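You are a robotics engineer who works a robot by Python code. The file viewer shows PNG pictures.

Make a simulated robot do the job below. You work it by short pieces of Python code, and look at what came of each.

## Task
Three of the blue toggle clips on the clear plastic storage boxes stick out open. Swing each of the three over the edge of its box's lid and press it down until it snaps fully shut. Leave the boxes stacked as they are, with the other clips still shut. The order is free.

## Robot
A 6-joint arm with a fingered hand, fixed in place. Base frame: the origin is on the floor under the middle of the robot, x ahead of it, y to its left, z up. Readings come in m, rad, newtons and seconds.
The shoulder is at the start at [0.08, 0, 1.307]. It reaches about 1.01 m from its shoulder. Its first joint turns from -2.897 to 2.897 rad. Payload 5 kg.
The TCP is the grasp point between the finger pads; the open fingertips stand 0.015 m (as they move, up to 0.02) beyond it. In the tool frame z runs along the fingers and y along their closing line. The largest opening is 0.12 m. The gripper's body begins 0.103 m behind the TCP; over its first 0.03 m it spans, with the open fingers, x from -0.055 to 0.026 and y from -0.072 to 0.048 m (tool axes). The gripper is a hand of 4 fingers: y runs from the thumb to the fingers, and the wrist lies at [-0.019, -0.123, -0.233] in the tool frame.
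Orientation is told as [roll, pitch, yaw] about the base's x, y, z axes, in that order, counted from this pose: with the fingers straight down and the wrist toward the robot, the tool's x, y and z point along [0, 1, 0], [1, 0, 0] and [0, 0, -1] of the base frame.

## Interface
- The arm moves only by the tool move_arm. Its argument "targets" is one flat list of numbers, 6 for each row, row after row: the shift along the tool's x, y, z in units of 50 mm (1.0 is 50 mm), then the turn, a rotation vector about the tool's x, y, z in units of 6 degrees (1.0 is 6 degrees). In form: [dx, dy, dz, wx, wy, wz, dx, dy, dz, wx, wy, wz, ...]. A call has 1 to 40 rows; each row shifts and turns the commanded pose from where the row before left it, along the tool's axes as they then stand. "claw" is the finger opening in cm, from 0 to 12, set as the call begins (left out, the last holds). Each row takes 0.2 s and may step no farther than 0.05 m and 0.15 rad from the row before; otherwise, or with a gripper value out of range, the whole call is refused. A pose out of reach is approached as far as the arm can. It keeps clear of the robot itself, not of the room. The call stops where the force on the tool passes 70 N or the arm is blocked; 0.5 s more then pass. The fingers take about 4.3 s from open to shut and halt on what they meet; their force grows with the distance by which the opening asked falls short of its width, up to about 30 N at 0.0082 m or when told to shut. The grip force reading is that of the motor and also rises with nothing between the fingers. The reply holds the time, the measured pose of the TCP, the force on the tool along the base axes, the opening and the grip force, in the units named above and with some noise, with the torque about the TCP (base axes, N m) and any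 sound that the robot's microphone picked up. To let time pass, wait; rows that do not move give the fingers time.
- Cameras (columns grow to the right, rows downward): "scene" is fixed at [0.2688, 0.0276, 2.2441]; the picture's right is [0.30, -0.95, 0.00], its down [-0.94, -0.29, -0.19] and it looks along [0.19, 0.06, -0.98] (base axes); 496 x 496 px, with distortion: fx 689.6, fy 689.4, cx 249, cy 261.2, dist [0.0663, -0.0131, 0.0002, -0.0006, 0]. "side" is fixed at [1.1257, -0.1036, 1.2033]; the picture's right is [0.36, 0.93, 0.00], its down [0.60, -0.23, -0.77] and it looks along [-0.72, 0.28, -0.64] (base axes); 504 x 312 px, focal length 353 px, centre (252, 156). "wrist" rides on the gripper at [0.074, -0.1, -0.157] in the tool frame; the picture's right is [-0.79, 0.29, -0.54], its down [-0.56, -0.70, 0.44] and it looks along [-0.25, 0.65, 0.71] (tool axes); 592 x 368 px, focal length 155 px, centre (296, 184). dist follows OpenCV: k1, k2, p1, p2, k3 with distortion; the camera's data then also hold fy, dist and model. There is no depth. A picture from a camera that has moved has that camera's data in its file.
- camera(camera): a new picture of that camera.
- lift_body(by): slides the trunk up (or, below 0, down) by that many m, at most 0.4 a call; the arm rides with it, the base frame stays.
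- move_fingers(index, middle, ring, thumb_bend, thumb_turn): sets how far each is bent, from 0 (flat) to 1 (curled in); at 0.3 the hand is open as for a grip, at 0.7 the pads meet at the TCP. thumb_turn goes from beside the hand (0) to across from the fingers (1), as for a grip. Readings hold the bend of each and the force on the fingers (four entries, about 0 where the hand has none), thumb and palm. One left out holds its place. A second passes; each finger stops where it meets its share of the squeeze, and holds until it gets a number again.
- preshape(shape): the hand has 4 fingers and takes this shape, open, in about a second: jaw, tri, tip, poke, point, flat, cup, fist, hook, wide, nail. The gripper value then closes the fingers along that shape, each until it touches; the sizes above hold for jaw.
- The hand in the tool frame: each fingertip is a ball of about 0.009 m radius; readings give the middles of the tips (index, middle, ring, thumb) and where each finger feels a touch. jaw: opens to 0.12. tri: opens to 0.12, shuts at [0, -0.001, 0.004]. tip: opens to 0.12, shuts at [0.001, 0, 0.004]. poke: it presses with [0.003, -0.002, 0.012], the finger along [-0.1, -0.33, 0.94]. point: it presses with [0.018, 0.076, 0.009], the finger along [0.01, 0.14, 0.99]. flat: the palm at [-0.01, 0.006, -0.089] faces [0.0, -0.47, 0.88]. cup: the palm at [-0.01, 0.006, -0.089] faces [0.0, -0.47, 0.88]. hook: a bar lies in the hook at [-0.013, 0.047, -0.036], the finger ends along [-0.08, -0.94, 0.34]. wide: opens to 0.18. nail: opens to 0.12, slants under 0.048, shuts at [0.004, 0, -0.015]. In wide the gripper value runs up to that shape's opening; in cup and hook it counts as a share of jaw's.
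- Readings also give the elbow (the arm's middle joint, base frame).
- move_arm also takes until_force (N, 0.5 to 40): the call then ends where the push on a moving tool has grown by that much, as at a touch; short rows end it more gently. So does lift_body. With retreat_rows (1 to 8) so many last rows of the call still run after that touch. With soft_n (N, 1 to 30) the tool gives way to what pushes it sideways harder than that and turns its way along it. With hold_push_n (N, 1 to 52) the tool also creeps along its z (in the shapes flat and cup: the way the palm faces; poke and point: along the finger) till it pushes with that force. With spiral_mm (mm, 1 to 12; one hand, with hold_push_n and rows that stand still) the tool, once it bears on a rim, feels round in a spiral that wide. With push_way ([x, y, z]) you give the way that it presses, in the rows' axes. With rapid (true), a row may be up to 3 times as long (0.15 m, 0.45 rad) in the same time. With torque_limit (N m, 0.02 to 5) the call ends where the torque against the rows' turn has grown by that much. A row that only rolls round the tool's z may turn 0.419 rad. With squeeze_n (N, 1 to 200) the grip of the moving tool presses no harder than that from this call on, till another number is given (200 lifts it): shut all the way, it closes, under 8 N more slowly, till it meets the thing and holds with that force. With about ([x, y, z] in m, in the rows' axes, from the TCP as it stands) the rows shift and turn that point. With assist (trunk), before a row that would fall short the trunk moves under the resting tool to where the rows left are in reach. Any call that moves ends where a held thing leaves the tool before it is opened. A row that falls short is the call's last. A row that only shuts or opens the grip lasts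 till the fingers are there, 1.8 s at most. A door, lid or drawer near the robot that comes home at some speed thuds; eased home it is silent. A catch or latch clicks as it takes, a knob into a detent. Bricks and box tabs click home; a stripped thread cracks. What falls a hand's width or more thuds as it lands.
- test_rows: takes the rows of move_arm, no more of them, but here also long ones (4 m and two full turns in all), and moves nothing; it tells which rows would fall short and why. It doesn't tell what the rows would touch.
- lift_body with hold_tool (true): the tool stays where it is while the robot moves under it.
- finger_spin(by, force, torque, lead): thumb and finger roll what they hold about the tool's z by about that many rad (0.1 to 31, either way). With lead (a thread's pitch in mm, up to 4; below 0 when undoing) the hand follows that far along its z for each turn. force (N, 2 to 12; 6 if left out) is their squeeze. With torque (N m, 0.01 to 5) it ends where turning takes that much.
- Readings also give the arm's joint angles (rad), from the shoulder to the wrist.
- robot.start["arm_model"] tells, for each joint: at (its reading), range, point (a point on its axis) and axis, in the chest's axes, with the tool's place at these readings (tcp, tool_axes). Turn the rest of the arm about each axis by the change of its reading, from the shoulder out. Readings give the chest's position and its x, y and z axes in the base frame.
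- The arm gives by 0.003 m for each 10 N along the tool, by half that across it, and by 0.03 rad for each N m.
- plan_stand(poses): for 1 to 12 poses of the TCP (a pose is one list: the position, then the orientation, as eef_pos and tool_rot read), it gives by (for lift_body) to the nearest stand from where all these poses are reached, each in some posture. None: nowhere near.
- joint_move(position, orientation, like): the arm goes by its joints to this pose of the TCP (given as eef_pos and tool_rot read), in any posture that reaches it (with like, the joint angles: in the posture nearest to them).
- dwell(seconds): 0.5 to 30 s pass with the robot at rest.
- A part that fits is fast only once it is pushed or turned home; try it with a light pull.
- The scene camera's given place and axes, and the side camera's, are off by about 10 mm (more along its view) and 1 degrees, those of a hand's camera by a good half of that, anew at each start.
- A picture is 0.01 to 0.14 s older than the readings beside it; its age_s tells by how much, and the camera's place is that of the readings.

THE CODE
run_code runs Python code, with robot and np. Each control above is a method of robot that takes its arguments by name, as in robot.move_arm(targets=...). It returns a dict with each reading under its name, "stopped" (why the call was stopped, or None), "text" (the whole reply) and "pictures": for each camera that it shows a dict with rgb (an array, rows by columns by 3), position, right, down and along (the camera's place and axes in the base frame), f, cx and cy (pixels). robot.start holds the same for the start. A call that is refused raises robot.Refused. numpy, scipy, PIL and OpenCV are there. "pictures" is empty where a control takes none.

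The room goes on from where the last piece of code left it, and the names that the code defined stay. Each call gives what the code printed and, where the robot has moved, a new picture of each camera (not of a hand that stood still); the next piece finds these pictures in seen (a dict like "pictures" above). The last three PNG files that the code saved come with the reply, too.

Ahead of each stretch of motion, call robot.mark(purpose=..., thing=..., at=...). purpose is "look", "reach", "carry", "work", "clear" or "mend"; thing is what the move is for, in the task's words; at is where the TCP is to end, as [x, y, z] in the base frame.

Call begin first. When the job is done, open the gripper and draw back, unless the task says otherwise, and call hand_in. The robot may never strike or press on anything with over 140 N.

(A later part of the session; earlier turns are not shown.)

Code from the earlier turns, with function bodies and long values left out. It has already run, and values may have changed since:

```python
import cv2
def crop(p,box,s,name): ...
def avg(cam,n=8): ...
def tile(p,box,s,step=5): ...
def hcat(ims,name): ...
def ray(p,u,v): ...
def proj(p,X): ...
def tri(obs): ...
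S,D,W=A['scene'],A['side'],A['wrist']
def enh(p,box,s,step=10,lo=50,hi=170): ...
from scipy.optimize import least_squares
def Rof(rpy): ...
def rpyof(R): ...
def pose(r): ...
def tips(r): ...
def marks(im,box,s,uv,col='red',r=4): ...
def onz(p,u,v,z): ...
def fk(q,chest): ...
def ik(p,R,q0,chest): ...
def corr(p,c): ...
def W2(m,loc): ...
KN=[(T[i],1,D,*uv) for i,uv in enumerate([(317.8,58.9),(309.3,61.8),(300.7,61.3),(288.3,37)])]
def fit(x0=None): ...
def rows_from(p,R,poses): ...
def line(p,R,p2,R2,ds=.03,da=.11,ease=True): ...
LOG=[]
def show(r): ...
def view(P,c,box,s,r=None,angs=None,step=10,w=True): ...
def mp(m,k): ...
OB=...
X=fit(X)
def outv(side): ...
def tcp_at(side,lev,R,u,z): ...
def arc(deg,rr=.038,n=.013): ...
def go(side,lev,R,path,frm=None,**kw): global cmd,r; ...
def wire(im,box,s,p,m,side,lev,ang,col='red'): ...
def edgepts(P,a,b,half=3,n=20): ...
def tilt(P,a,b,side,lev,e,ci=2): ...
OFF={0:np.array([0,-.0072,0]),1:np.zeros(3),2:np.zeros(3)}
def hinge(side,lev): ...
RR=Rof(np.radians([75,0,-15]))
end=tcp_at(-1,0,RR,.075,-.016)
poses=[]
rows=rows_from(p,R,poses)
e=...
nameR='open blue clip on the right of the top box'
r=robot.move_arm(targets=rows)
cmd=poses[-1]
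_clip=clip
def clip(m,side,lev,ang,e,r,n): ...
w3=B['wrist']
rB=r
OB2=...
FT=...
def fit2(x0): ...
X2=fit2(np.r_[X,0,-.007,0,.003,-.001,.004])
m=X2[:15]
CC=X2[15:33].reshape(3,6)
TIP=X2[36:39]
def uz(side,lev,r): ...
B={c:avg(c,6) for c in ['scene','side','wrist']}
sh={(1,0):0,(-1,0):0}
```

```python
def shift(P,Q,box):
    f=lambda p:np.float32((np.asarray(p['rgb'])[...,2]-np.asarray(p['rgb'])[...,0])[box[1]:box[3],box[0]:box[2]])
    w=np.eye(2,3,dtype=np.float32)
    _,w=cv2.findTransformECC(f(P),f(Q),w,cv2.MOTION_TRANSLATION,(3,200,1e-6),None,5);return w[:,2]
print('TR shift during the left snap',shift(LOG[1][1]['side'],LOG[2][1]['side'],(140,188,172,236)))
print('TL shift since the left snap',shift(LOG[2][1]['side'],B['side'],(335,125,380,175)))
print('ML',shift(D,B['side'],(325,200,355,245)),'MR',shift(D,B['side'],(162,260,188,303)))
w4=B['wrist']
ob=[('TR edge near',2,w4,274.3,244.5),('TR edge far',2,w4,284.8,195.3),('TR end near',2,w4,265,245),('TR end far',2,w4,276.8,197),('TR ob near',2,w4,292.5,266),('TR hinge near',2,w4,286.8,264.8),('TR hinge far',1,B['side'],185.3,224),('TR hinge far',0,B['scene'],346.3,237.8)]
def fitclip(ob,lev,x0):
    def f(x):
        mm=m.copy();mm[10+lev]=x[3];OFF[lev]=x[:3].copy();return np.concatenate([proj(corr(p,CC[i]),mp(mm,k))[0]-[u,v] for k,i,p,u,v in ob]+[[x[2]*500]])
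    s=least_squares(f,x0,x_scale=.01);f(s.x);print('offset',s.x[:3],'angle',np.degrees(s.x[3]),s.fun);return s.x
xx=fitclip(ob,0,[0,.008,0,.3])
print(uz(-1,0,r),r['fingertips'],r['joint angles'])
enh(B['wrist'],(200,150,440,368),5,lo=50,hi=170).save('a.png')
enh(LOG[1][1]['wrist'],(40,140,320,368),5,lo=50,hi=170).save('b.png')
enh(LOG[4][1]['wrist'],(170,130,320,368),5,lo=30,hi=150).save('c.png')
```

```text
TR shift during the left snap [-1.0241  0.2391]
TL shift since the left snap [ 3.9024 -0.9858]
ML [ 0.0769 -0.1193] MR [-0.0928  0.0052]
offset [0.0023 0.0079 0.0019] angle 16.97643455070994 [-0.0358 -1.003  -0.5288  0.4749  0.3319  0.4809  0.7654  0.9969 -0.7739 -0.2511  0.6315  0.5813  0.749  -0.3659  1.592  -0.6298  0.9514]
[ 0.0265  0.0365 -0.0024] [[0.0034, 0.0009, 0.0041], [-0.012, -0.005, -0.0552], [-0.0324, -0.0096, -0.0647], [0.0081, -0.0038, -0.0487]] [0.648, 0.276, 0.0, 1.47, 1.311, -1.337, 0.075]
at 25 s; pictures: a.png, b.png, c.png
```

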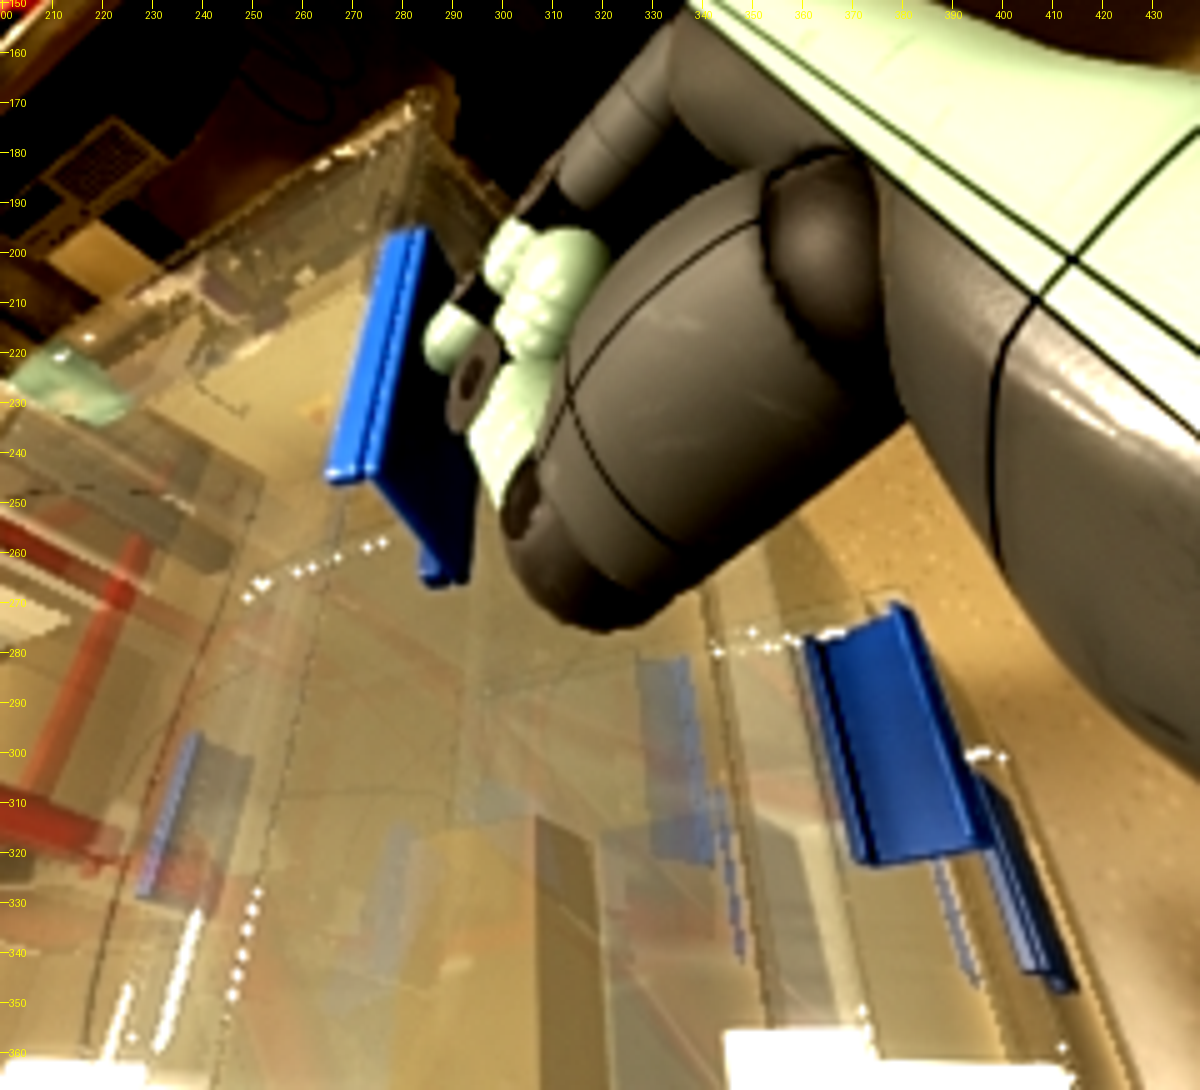

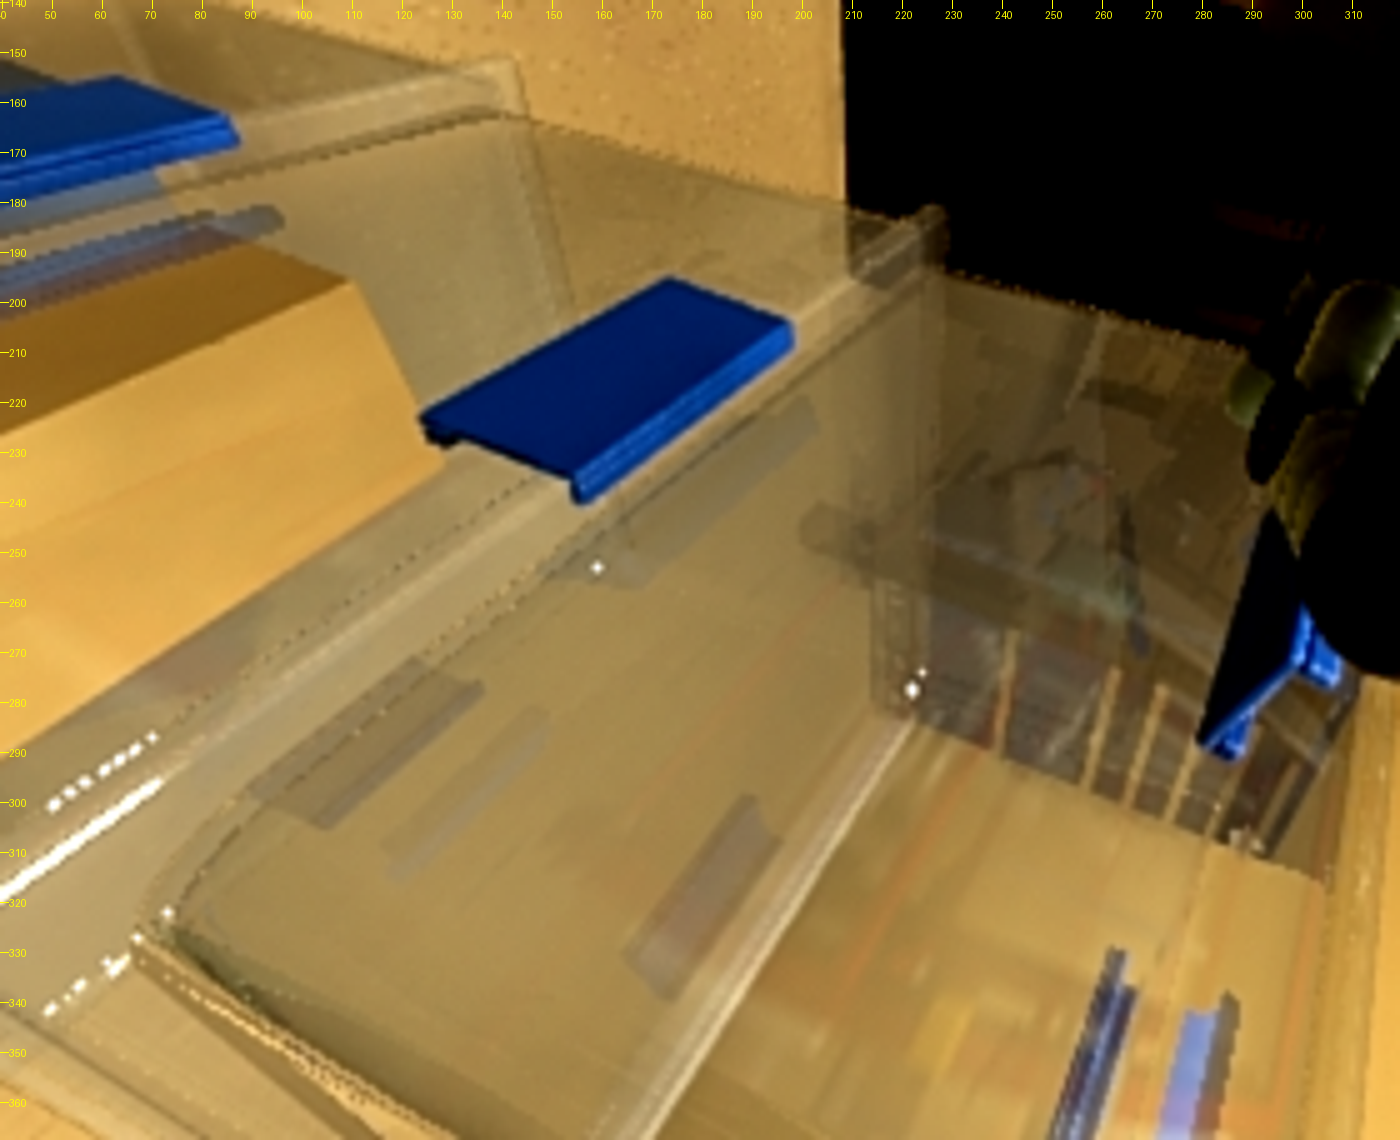

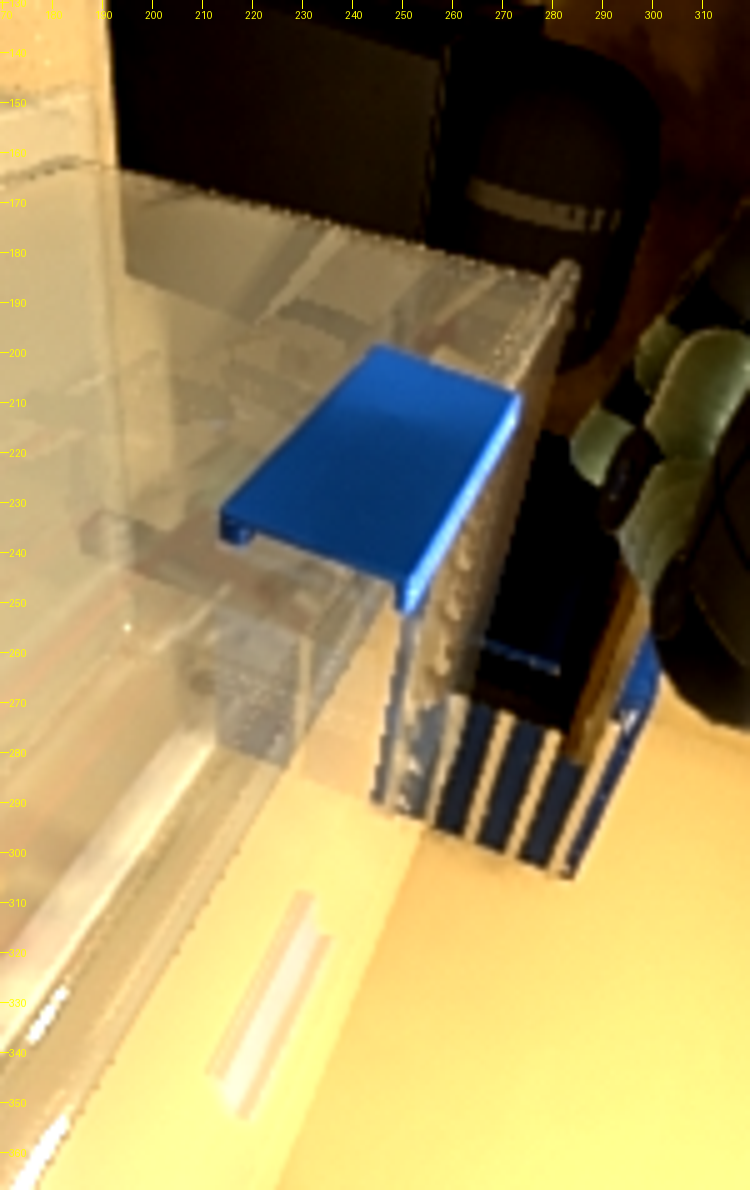

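```python
OFF[0]=np.array([.0023,.0079,.0007]);TIP=np.array([.0035,.001,.0045])
print(uz(-1,0,r));Bprev=B
robot.mark(purpose='work',thing=nameR,at=tcp_at(-1,0,RR,.016,.051).tolist())
go(-1,0,RR,[(.0312,.0385),(.0325,.0435),(.0315,.0475),(.028,.048),(.0245,.0485)],until_force=10)
B={c:avg(c,6) for c in ['scene','side','wrist']};LOG.append((r,B))
print('TL shift',shift(Bprev['side'],B['side'],(338,122,382,175)))
sh={(1,0):0,(-1,0):np.radians(17)}
hcat([view(B,'scene',(325,225,385,300),9,r,sh),view(B,'side',(145,170,205,245),9,r,sh),view(B,'side',(335,120,380,195),9,r,sh)],'a.png')
hcat([view(B,'wrist',(250,180,330,280),9,r,sh),enh(B['wrist'],(250,180,330,280),9,lo=0,hi=160)],'b.png')
```

```text
[0.0279 0.0337 0.0013]
{'time': 26.2, 'stopped': None, 'eef_pos': [0.6479, -0.1024, 0.7333], 'tool_rot': [1.308, 0.001, -0.255], 'wrist_force': [-0.9, 0.3, -0.2], 'finger forces': [0.0, 0.0, 0.0, 0.1, 0.1, 0.0], 'bend': [0.71, 0.93, 0.95, 1.0, 1.0]} tip [ 0.65   -0.0979  0.7355]
  >> joints allow a turn about the tool's z of: [1.396, -1.222]
  >> heard: click
u,z,dx [ 0.0242  0.0485 -0.0006] aim (0.0245, 0.0485)
TL shift [-0.0054  0.0079]
at 26 s; pictures: scene, wrist, side, a.png, b.png
```

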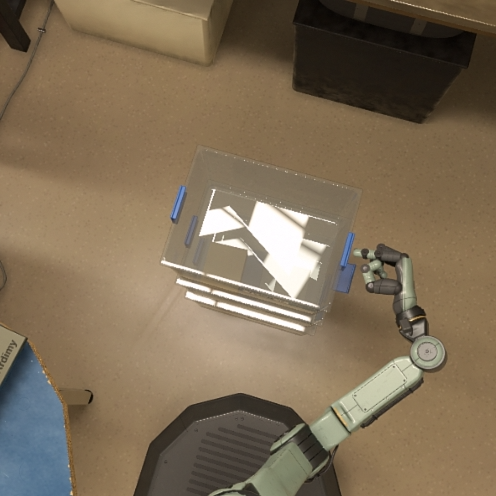

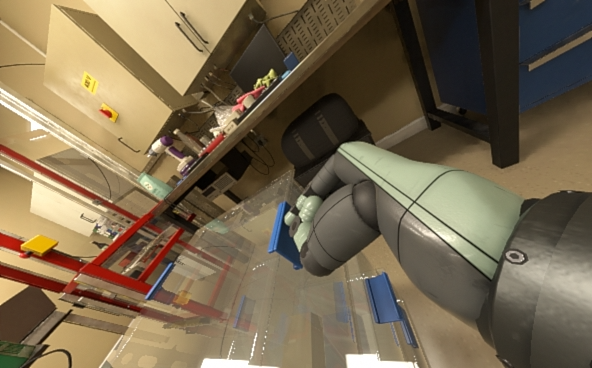

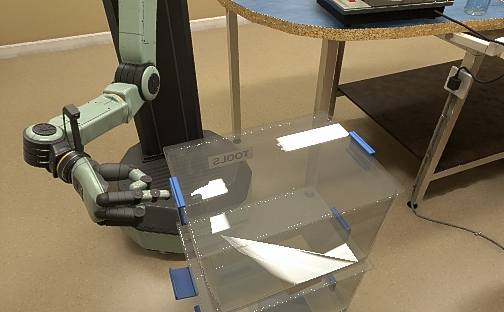

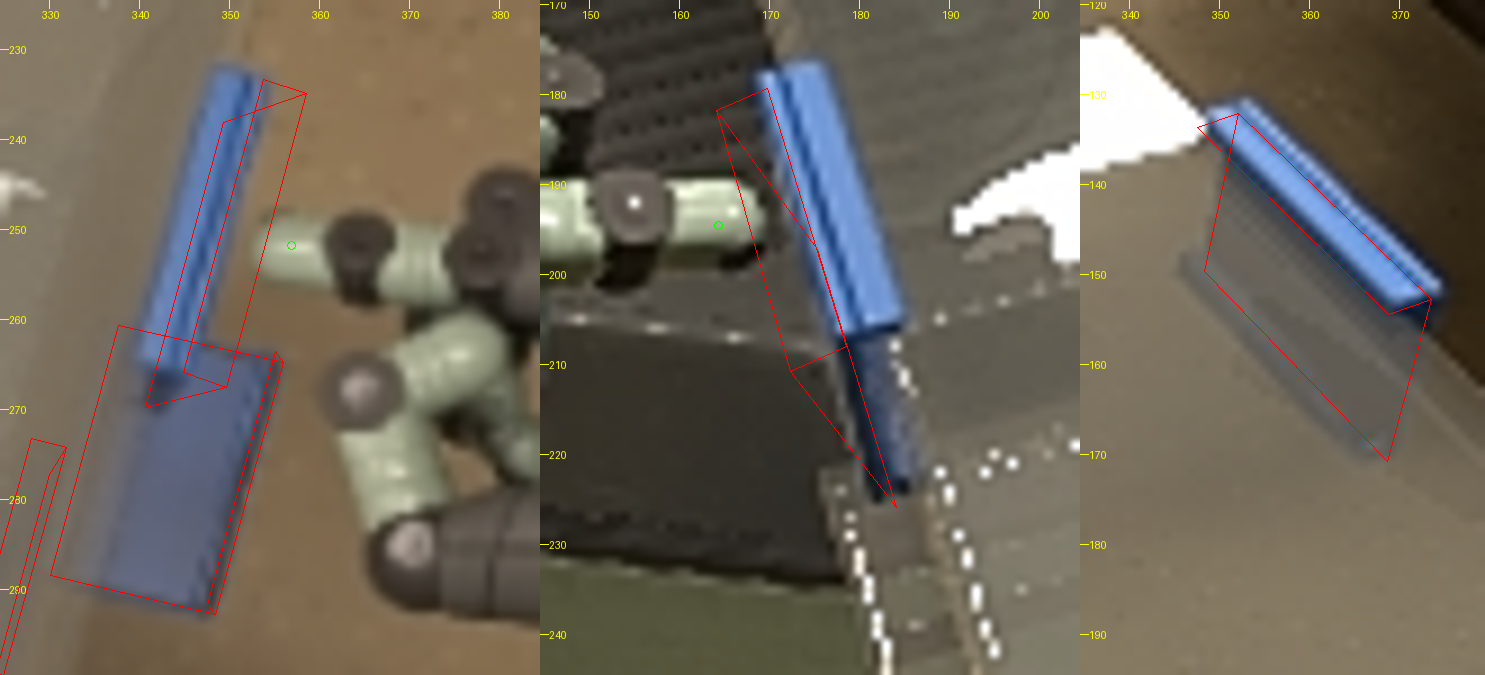

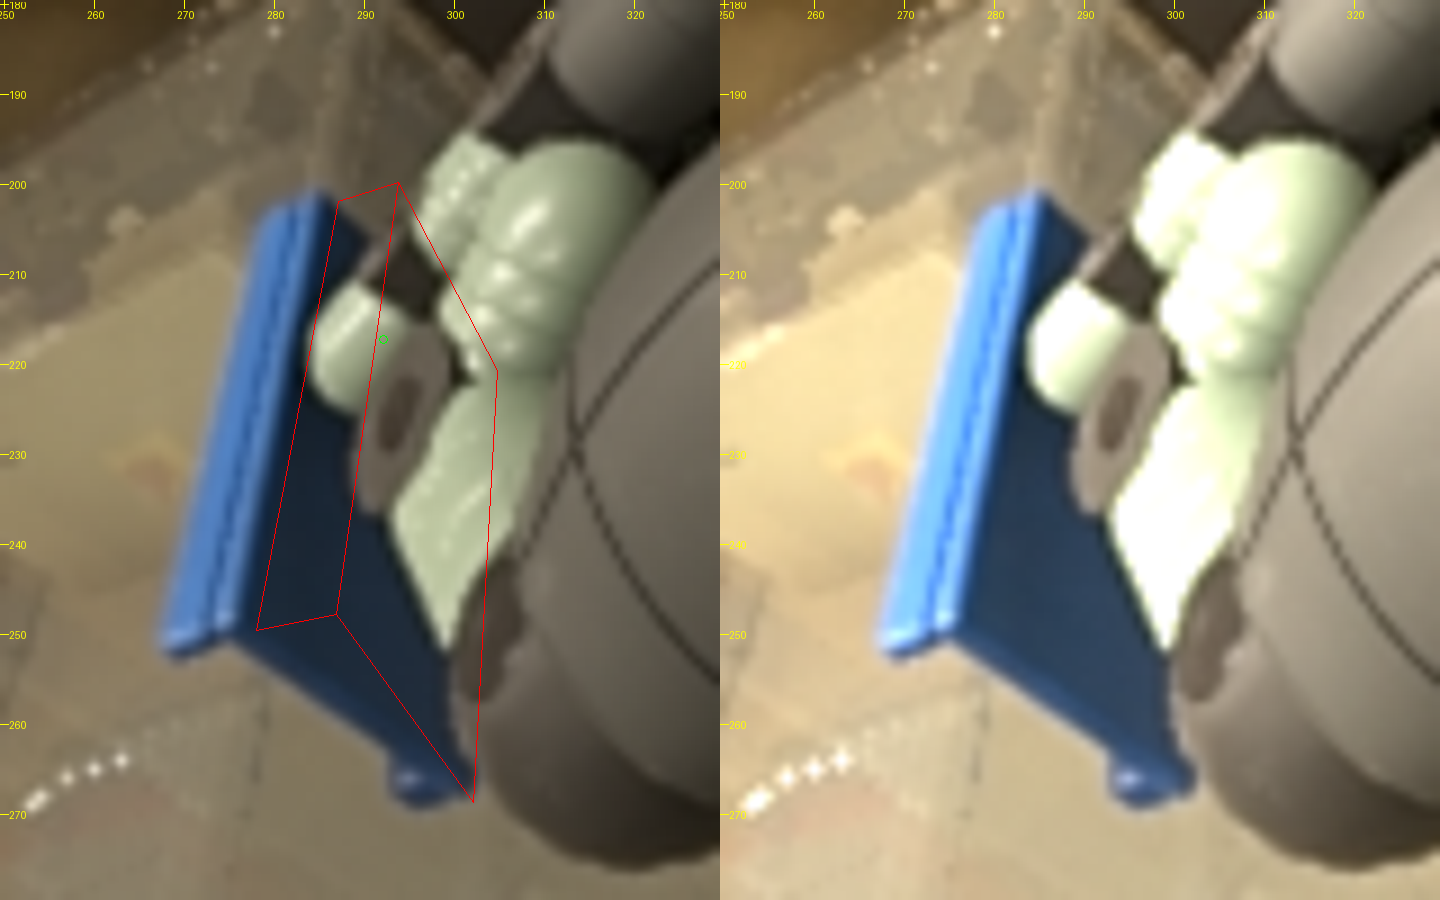

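```python
w5=B['wrist']
print('TR near',tilt(w5,(278,252.8),(290,261.3),-1,0,-1),'before',tilt(w4,(275.5,248.5),(282,256.7),-1,0,-1))
keep=OFF[0].copy()
ob=[('TR edge near',2,w5,275.3,248.3),('TR edge far',2,w5,285,200.5),('TR end near',2,w5,268,251.3),('TR end far',2,w5,279,203.5),('TR ob near',2,w5,302,266.5),('TR hinge near',2,w5,296,266.3)]
fitclip(ob,0,[0,.008,0,0]);OFF[0]=keep
sh={(1,0):0,(-1,0):0}
hcat([view(B,'scene',(325,225,385,300),9,r,sh),view(B,'side',(155,170,205,245),9,r,sh),view(B,'wrist',(260,195,315,275),9,r,sh)],'a.png')
```

```text
TR near (np.float64(-0.07), array([0.0027, 0.0304]), array([0.0413, 0.0192])) before (np.float64(17.16), array([0.0118, 0.0294]), array([0.0377, 0.0208]))
offset [0.0042 0.009  0.0018] angle 0.39891366270685136 [-0.3187 -0.4517 -0.2231  0.4885  0.4644 -0.4051  0.6861  0.7957 -1.078  -0.0591  0.913   0.3247  0.8766]
at 26 s; pictures: a.png
```

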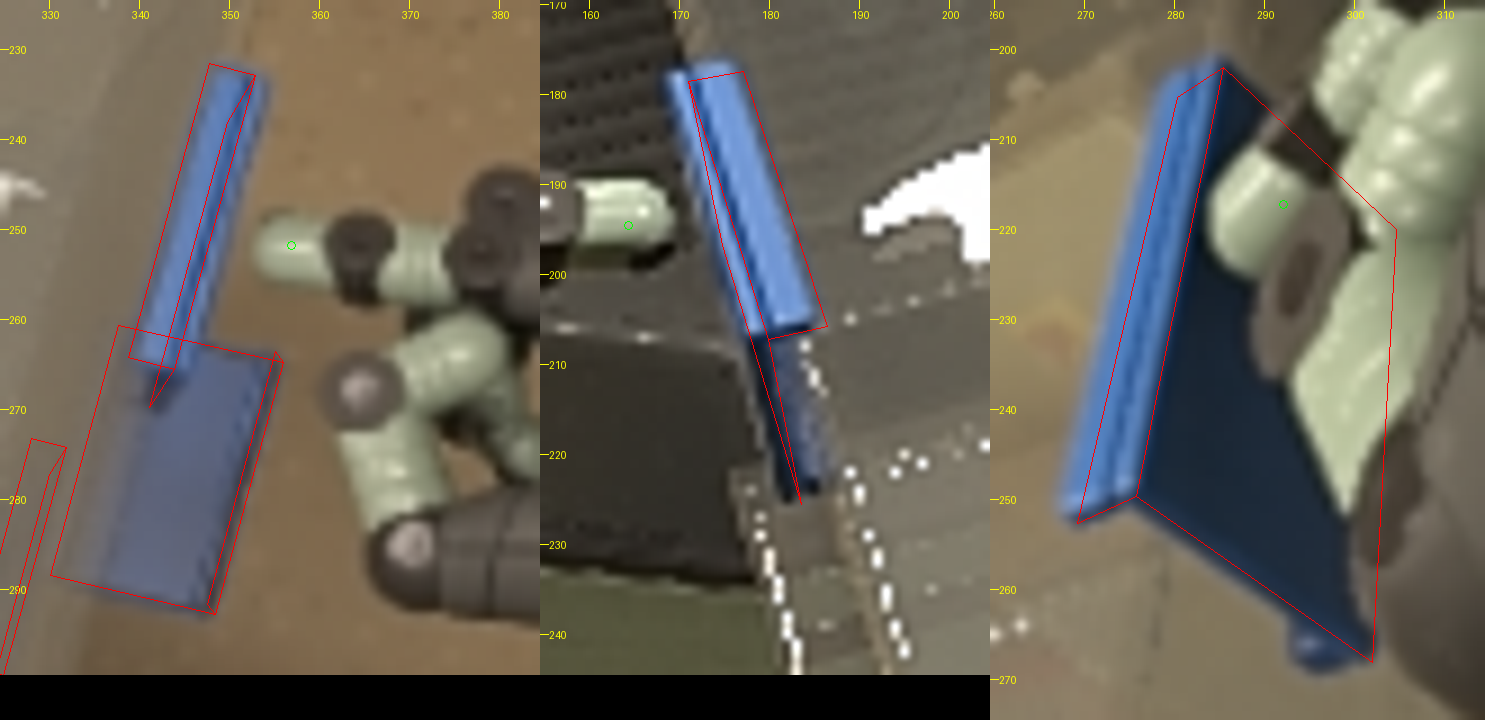

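```python
nameM='open blue clip on the right of the middle box'
robot.mark(purpose='clear',thing=nameR.replace('open ',''),at=tcp_at(-1,0,RR,.088,-.015).tolist())
go(-1,0,RR,[(.04,.046),(.062,.034),(.081,.010),(.088,-.015)])
p,R=pose(r);tz=tcp_at(-1,1,RR,.08,-.016)
robot.mark(purpose='reach',thing=nameM,at=tcp_at(-1,1,RR,.045,-.014).tolist())
r=robot.lift_body(by=float(tz[2]-p[2]));show(r);print(uz(-1,1,r))
B={c:avg(c,6) for c in ['scene','side','wrist']};LOG.append((r,B))
hcat([view(B,'scene',(325,245,385,320),9,r,sh),view(B,'side',(140,237,205,312),9,r,sh),view(B,'wrist',(230,185,300,270),8,r,sh)],'a.png')
```

```text
{'time': 27.3, 'stopped': None, 'eef_pos': [0.6491, -0.1661, 0.6712], 'tool_rot': [1.314, 0.0, -0.261], 'wrist_force': [0.0, 0.3, -0.5], 'finger forces': [0.0, 0.0, 0.0, 0.0, 0.0, 0.0], 'bend': [0.71, 0.93, 0.95, 1.0, 1.0]} tip [ 0.6512 -0.1617  0.6734]
  >> joints allow a turn about the tool's z of: [1.571, -0.698]
u,z,dx [ 0.0879 -0.0136  0.0006] aim (0.088, -0.015)
{'time': 30.9, 'stopped': None, 'eef_pos': [0.6494, -0.166, 0.4274], 'tool_rot': [1.308, 0.001, -0.266], 'wrist_force': [0.0, 0.7, -0.7], 'finger forces': [0.1, 0.0, 0.1, 0.1, 0.0, 0.0], 'bend': [0.71, 0.93, 0.95, 1.0, 1.0]} tip [ 0.6515 -0.1616  0.4296]
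[ 0.0799 -0.0156  0.0032]
at 31 s; pictures: scene, wrist, side, a.png
```

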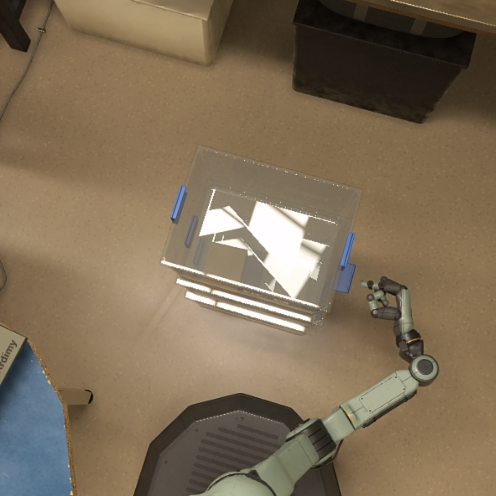

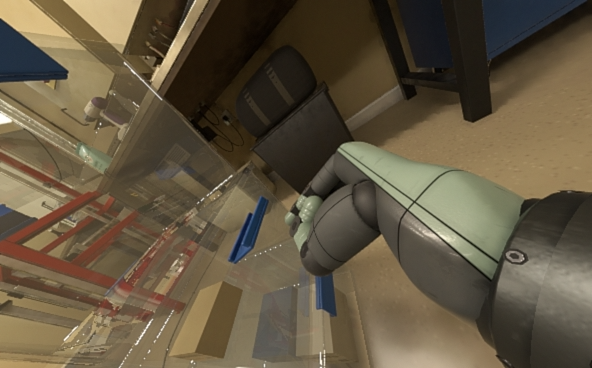

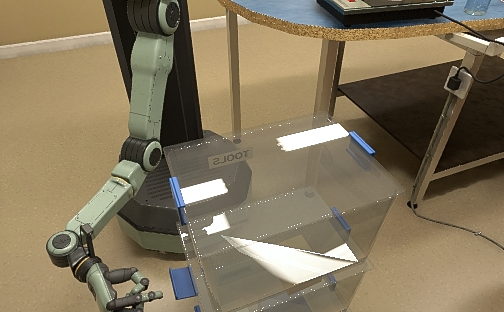

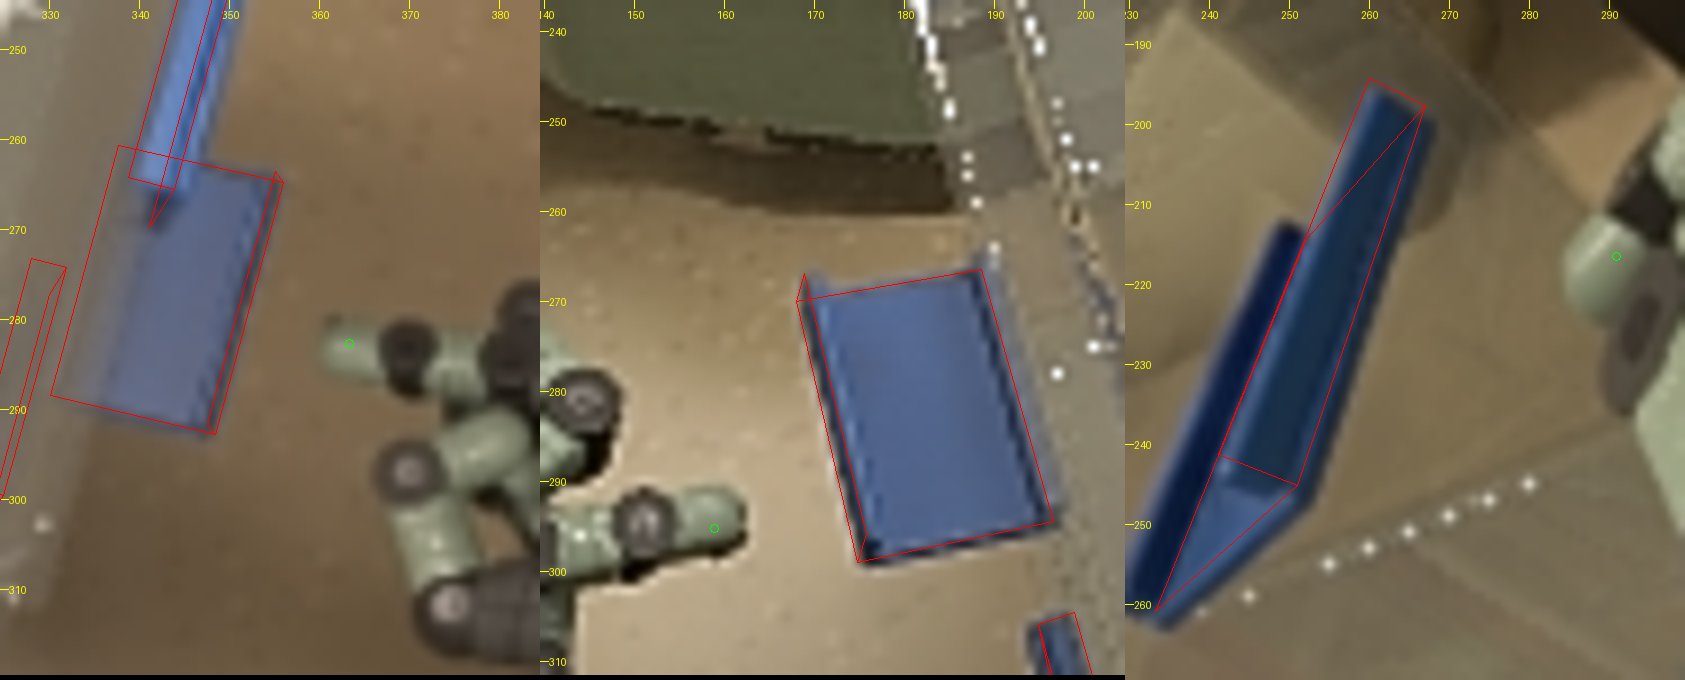

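```python
w6=B['wrist']
ob=[('MR edge near',253,247.5),('MR edge far',268.6,199.8),('MR end far',261.3,195.8),('MR end near',242.3,243),('MR ob near',234.5,263.3),('MR hinge far',250.3,213.8)]
def f(x):
    OFF[1]=x.copy();return np.concatenate([proj(corr(w6,CC[2]),mp(m,k))[0]-[u,v] for k,u,v in ob]+[x/.002])
s=least_squares(f,np.zeros(3),x_scale=.01);f(s.x);print(s.x)
assert np.abs(s.x).max()<.006
Bprev=B
go(-1,1,RR,[(.062,-.016),(.045,-.014)])
if not r['stopped']:
    robot.mark(purpose='work',thing=nameM,at=tcp_at(-1,1,RR,.0205,.045).tolist())
    path=[(.044,-.010)]+[arc(a,rr,.017) for a,rr in zip(np.linspace(75,5,12),np.minimum(.047,np.linspace(.040,.051,12)))]
    go(-1,1,RR,path,frm=cmd,until_force=7)
B={c:avg(c,6) for c in ['scene','side','wrist']};LOG.append((r,B))
sh={(1,0):0,(-1,0):0,(-1,1):0}
print('TL shift',shift(Bprev['side'],B['side'],(338,122,382,175)),'ML',shift(D,B['side'],(325,200,355,245)))
hcat([view(B,'scene',(320,225,380,300),9,r,sh),view(B,'side',(160,237,215,312),9,r,sh),view(B,'wrist',(260,185,320,270),8,r,sh)],'a.png')
```

```text
[-0.0015 -0.0004 -0.0023]
{'time': 31.6, 'stopped': None, 'eef_pos': [0.6436, -0.1309, 0.424], 'tool_rot': [1.306, 0.001, -0.266], 'wrist_force': [0.0, 0.2, 0.6], 'finger forces': [0.0, 0.0, 0.0, 0.0, 0.0, 0.1], 'bend': [0.71, 0.93, 0.95, 1.0, 1.0]} tip [ 0.6457 -0.1265  0.4262]
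  >> joints allow a turn about the tool's z of: [1.571, -0.698]
u,z,dx [ 0.0444 -0.0167 -0.0011] aim (0.045, -0.014)
{'time': 34.9, 'stopped': None, 'eef_pos': [0.6427, -0.107, 0.4838], 'tool_rot': [1.308, 0.001, -0.264], 'wrist_force': [-0.1, 0.4, 0.2], 'finger forces': [0.0, 0.1, 0.0, 0.0, 0.1, 0.1], 'bend': [0.71, 0.93, 0.95, 1.0, 1.0]} tip [ 0.6436 -0.1035  0.4872]
  >> joints allow a turn about the tool's z of: [1.396, -1.222]
  >> heard: click
u,z,dx [ 0.0205  0.0431 -0.002 ] aim (np.float64(0.02103162977669961), np.float64(0.04533950318360185))
TL shift [0.0147 0.0026] ML [ 0.0954 -0.1528]
at 35 s; pictures: scene, wrist, side, a.png
```

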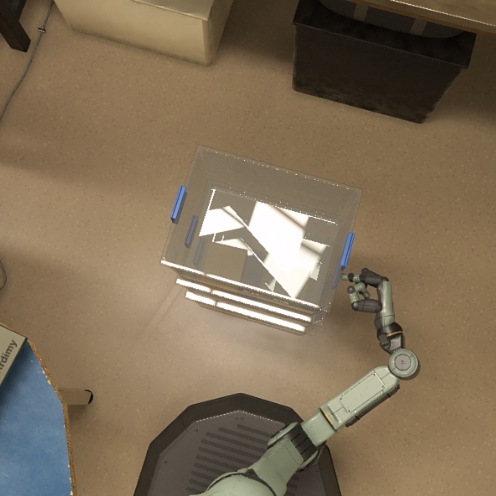

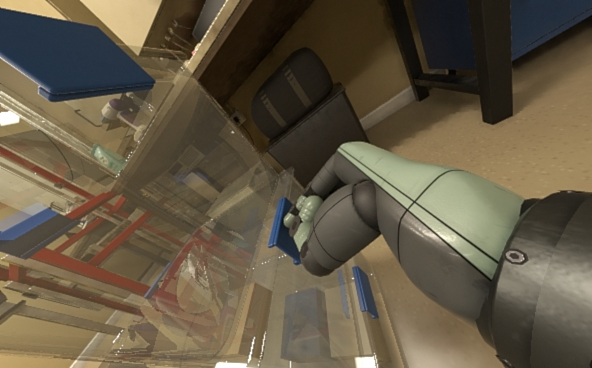

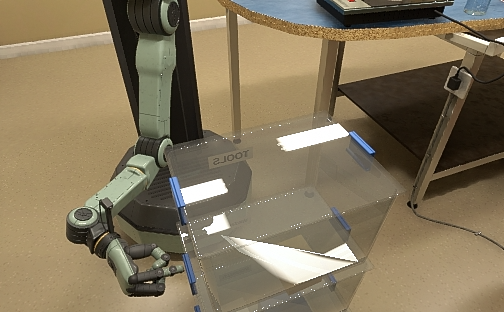

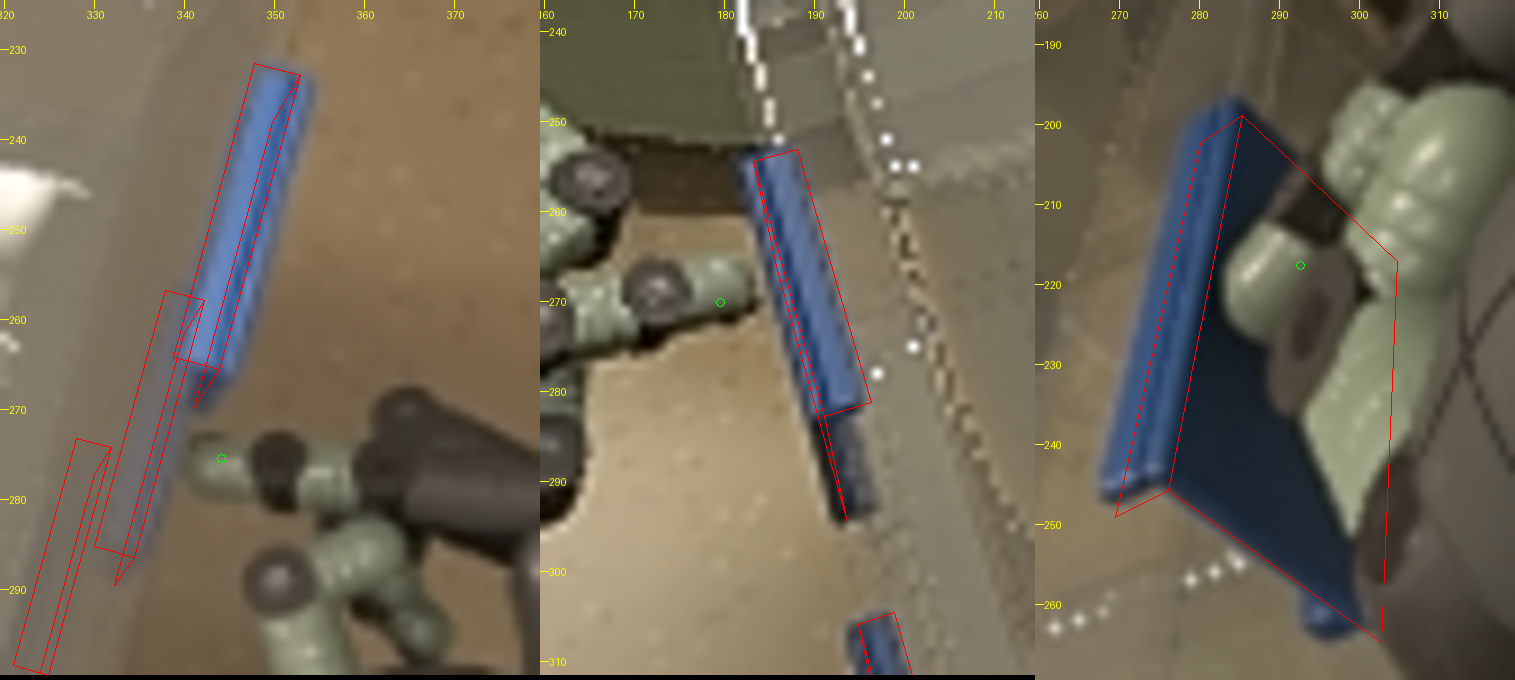

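```python
tl=tilt(B['wrist'],(278,248),(290,256.5),-1,1,-1);print('MR',tl)
assert abs(tl[0])<2
p,R=pose(r);e=p+[-.05,-.15,.05]
rows=rows_from(p,R,line(p,R,e,R));print(robot.test_rows(targets=rows)['text'])
robot.mark(purpose='clear',thing='blue clips and storage boxes',at=e.tolist())
r=robot.move_arm(targets=rows,claw=12);show(r);print(r['grip_width'],r['shape'])
if r['grip_width']<.1:
    r=robot.preshape(shape='jaw');show(r);print(r['grip_width'],r['shape'])
B={c:avg(c,6) for c in ['scene','side','wrist']}
hcat([tile(B['scene'],(150,135,380,345),3,20),tile(B['side'],(150,100,410,312),3,20)],'a.png')
hcat([view(B,'wrist',(0,60,360,368),4,None,sh,20)],'b.png')
print('TL shift',shift(Bprev['side'],B['side'],(338,122,382,175)),'ML',shift(D,B['side'],(325,200,355,245)),'BL',shift(D,B['side'],(322,268,342,295)))
```

```text
MR (np.float64(2.67), array([0.0041, 0.033 ]), array([0.0438, 0.0224]))
Traceback (most recent call last):
  File "code24", line 3, in <module>
    assert abs(tl[0])<2
           ^^^^^^^^^^^^
AssertionError
at 35 s; pictures: none, as the robot has not moved
```

```python
def chroma(P):
    q=dict(P);a=np.asarray(P['rgb'],float);q['rgb']=np.repeat(np.minimum(a[...,0:1],95),3,2);return q
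def chroma2(P):
    q=dict(P);a=np.asarray(P['rgb'],float);q['rgb']=np.repeat(a[...,0:1]-a[...,2:3],3,2);return q
w7=avg('wrist',12)
for g in (chroma,chroma2):
    print('MR',tilt(g(w7),(277,247.3),(291,257.2),-1,1,-1),'far',tilt(g(w7),(286.5,198),(291.5,202.5),-1,1,1)[0],'TR',tilt(g(w5),(278,252.8),(290,261.3),-1,0,-1))
print(edgepts(w7,(278,248),(290,256.5)).T)
keep=OFF[1].copy()
fitclip([('MR edge near',2,w7,275.3,243.3),('MR edge far',2,w7,285,196.5),('MR end near',2,w7,268,246),('MR end far',2,w7,279,199.5),('MR hinge near',2,w7,296,261.5)],1,[0,0,0,0]);OFF[1]=keep
hcat([enh(w7,(260,190,310,270),11,lo=0,hi=160),enh(w5,(260,195,310,275),11,lo=0,hi=160)],'a.png')
```

```text
MR (np.float64(0.18), array([0.0051, 0.0335]), array([0.0458, 0.0209])) far 0.24 TR (np.float64(-0.34), array([0.0034, 0.0308]), array([0.0416, 0.0197]))
MR (np.float64(-0.29), array([0.0044, 0.0331]), array([0.0454, 0.0204])) far -3.55 TR (np.float64(0.41), array([0.0024, 0.0303]), array([0.0411, 0.0191]))
[[278.2819 278.8863 279.5205 280.1493 280.775  281.4128 282.0447 282.7147 283.3281 283.9131 284.1464 284.4759 284.8169 285.4475 286.9095 287.7297
  288.3559 288.9624 289.6026 290.2121]
 [247.6021 248.0877 248.5314 248.9827 249.4384 249.877  250.3239 250.717  251.19   251.7031 252.7129 253.5866 254.4442 254.893  254.168  254.3491
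  254.8041 255.2868 255.7221 256.2005]]
offset [0.0015 0.002  0.0004] angle 2.792302163241409 [-0.1239 -0.827  -0.4097  0.1858  0.2493 -0.3726  0.2361  0.4963  0.0895  0.8633  0.1854]
at 35 s; pictures: a.png
```

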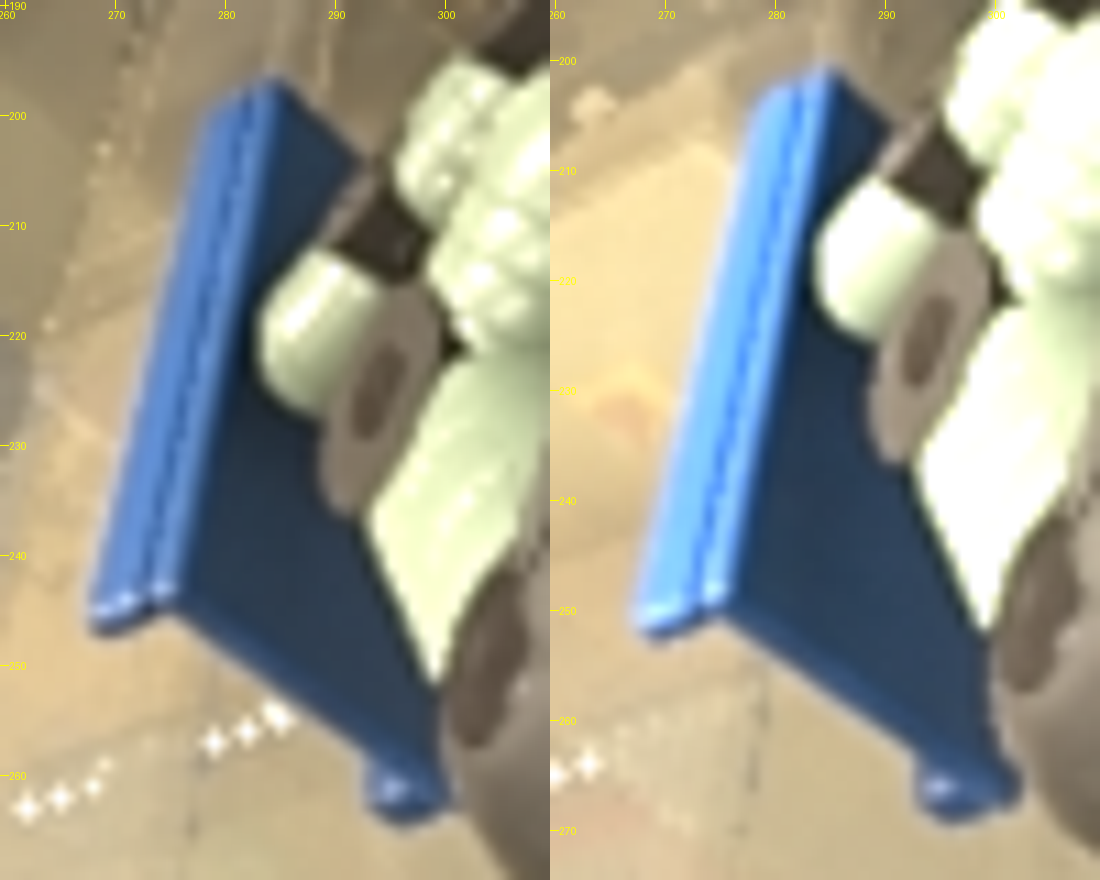

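```python
p,R=pose(r);e=p+[-.05,-.15,.05]
rows=rows_from(p,R,line(p,R,e,R));t=robot.test_rows(targets=rows)['text'];print(t)
assert t.startswith('every row')
robot.mark(purpose='clear',thing='blue clips and storage boxes',at=e.tolist())
r=robot.move_arm(targets=rows,claw=12);show(r);print(r['grip_width'],r['shape'])
B={c:avg(c,6) for c in ['scene','side','wrist']}
hcat([tile(B['scene'],(150,135,380,345),3,20),tile(B['side'],(150,100,410,312),3,20)],'a.png')
hcat([view(B,'wrist',(0,60,360,368),4,None,sh,20)],'b.png')
print('TL shift',shift(Bprev['side'],B['side'],(338,122,382,175)),'ML',shift(D,B['side'],(325,200,355,245)))
```

```text
every row is in reach
fingertips at the last pose, as now bent (base frame): [[0.595, -0.254, 0.538], [0.575, -0.311, 0.537], [0.567, -0.324, 0.519], [0.578, -0.301, 0.555]]
{'time': 36.6, 'stopped': None, 'eef_pos': [0.5946, -0.2573, 0.5353], 'tool_rot': [1.309, 0.001, -0.264], 'wrist_force': [0.0, -0.3, 0.0], 'finger forces': [0.0, 0.1, 0.1, 0.1, 0.0, 0.0], 'bend': [0.71, 0.93, 0.95, 1.0, 1.0]} tip [ 0.5966 -0.253   0.5383]
  >> joints allow a turn about the tool's z of: [1.047, -1.047]
0.0002 poke
TL shift [0.0535 0.0134] ML [ 0.1227 -0.118 ]
at 37 s; pictures: scene, wrist, side, a.png, b.png
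```

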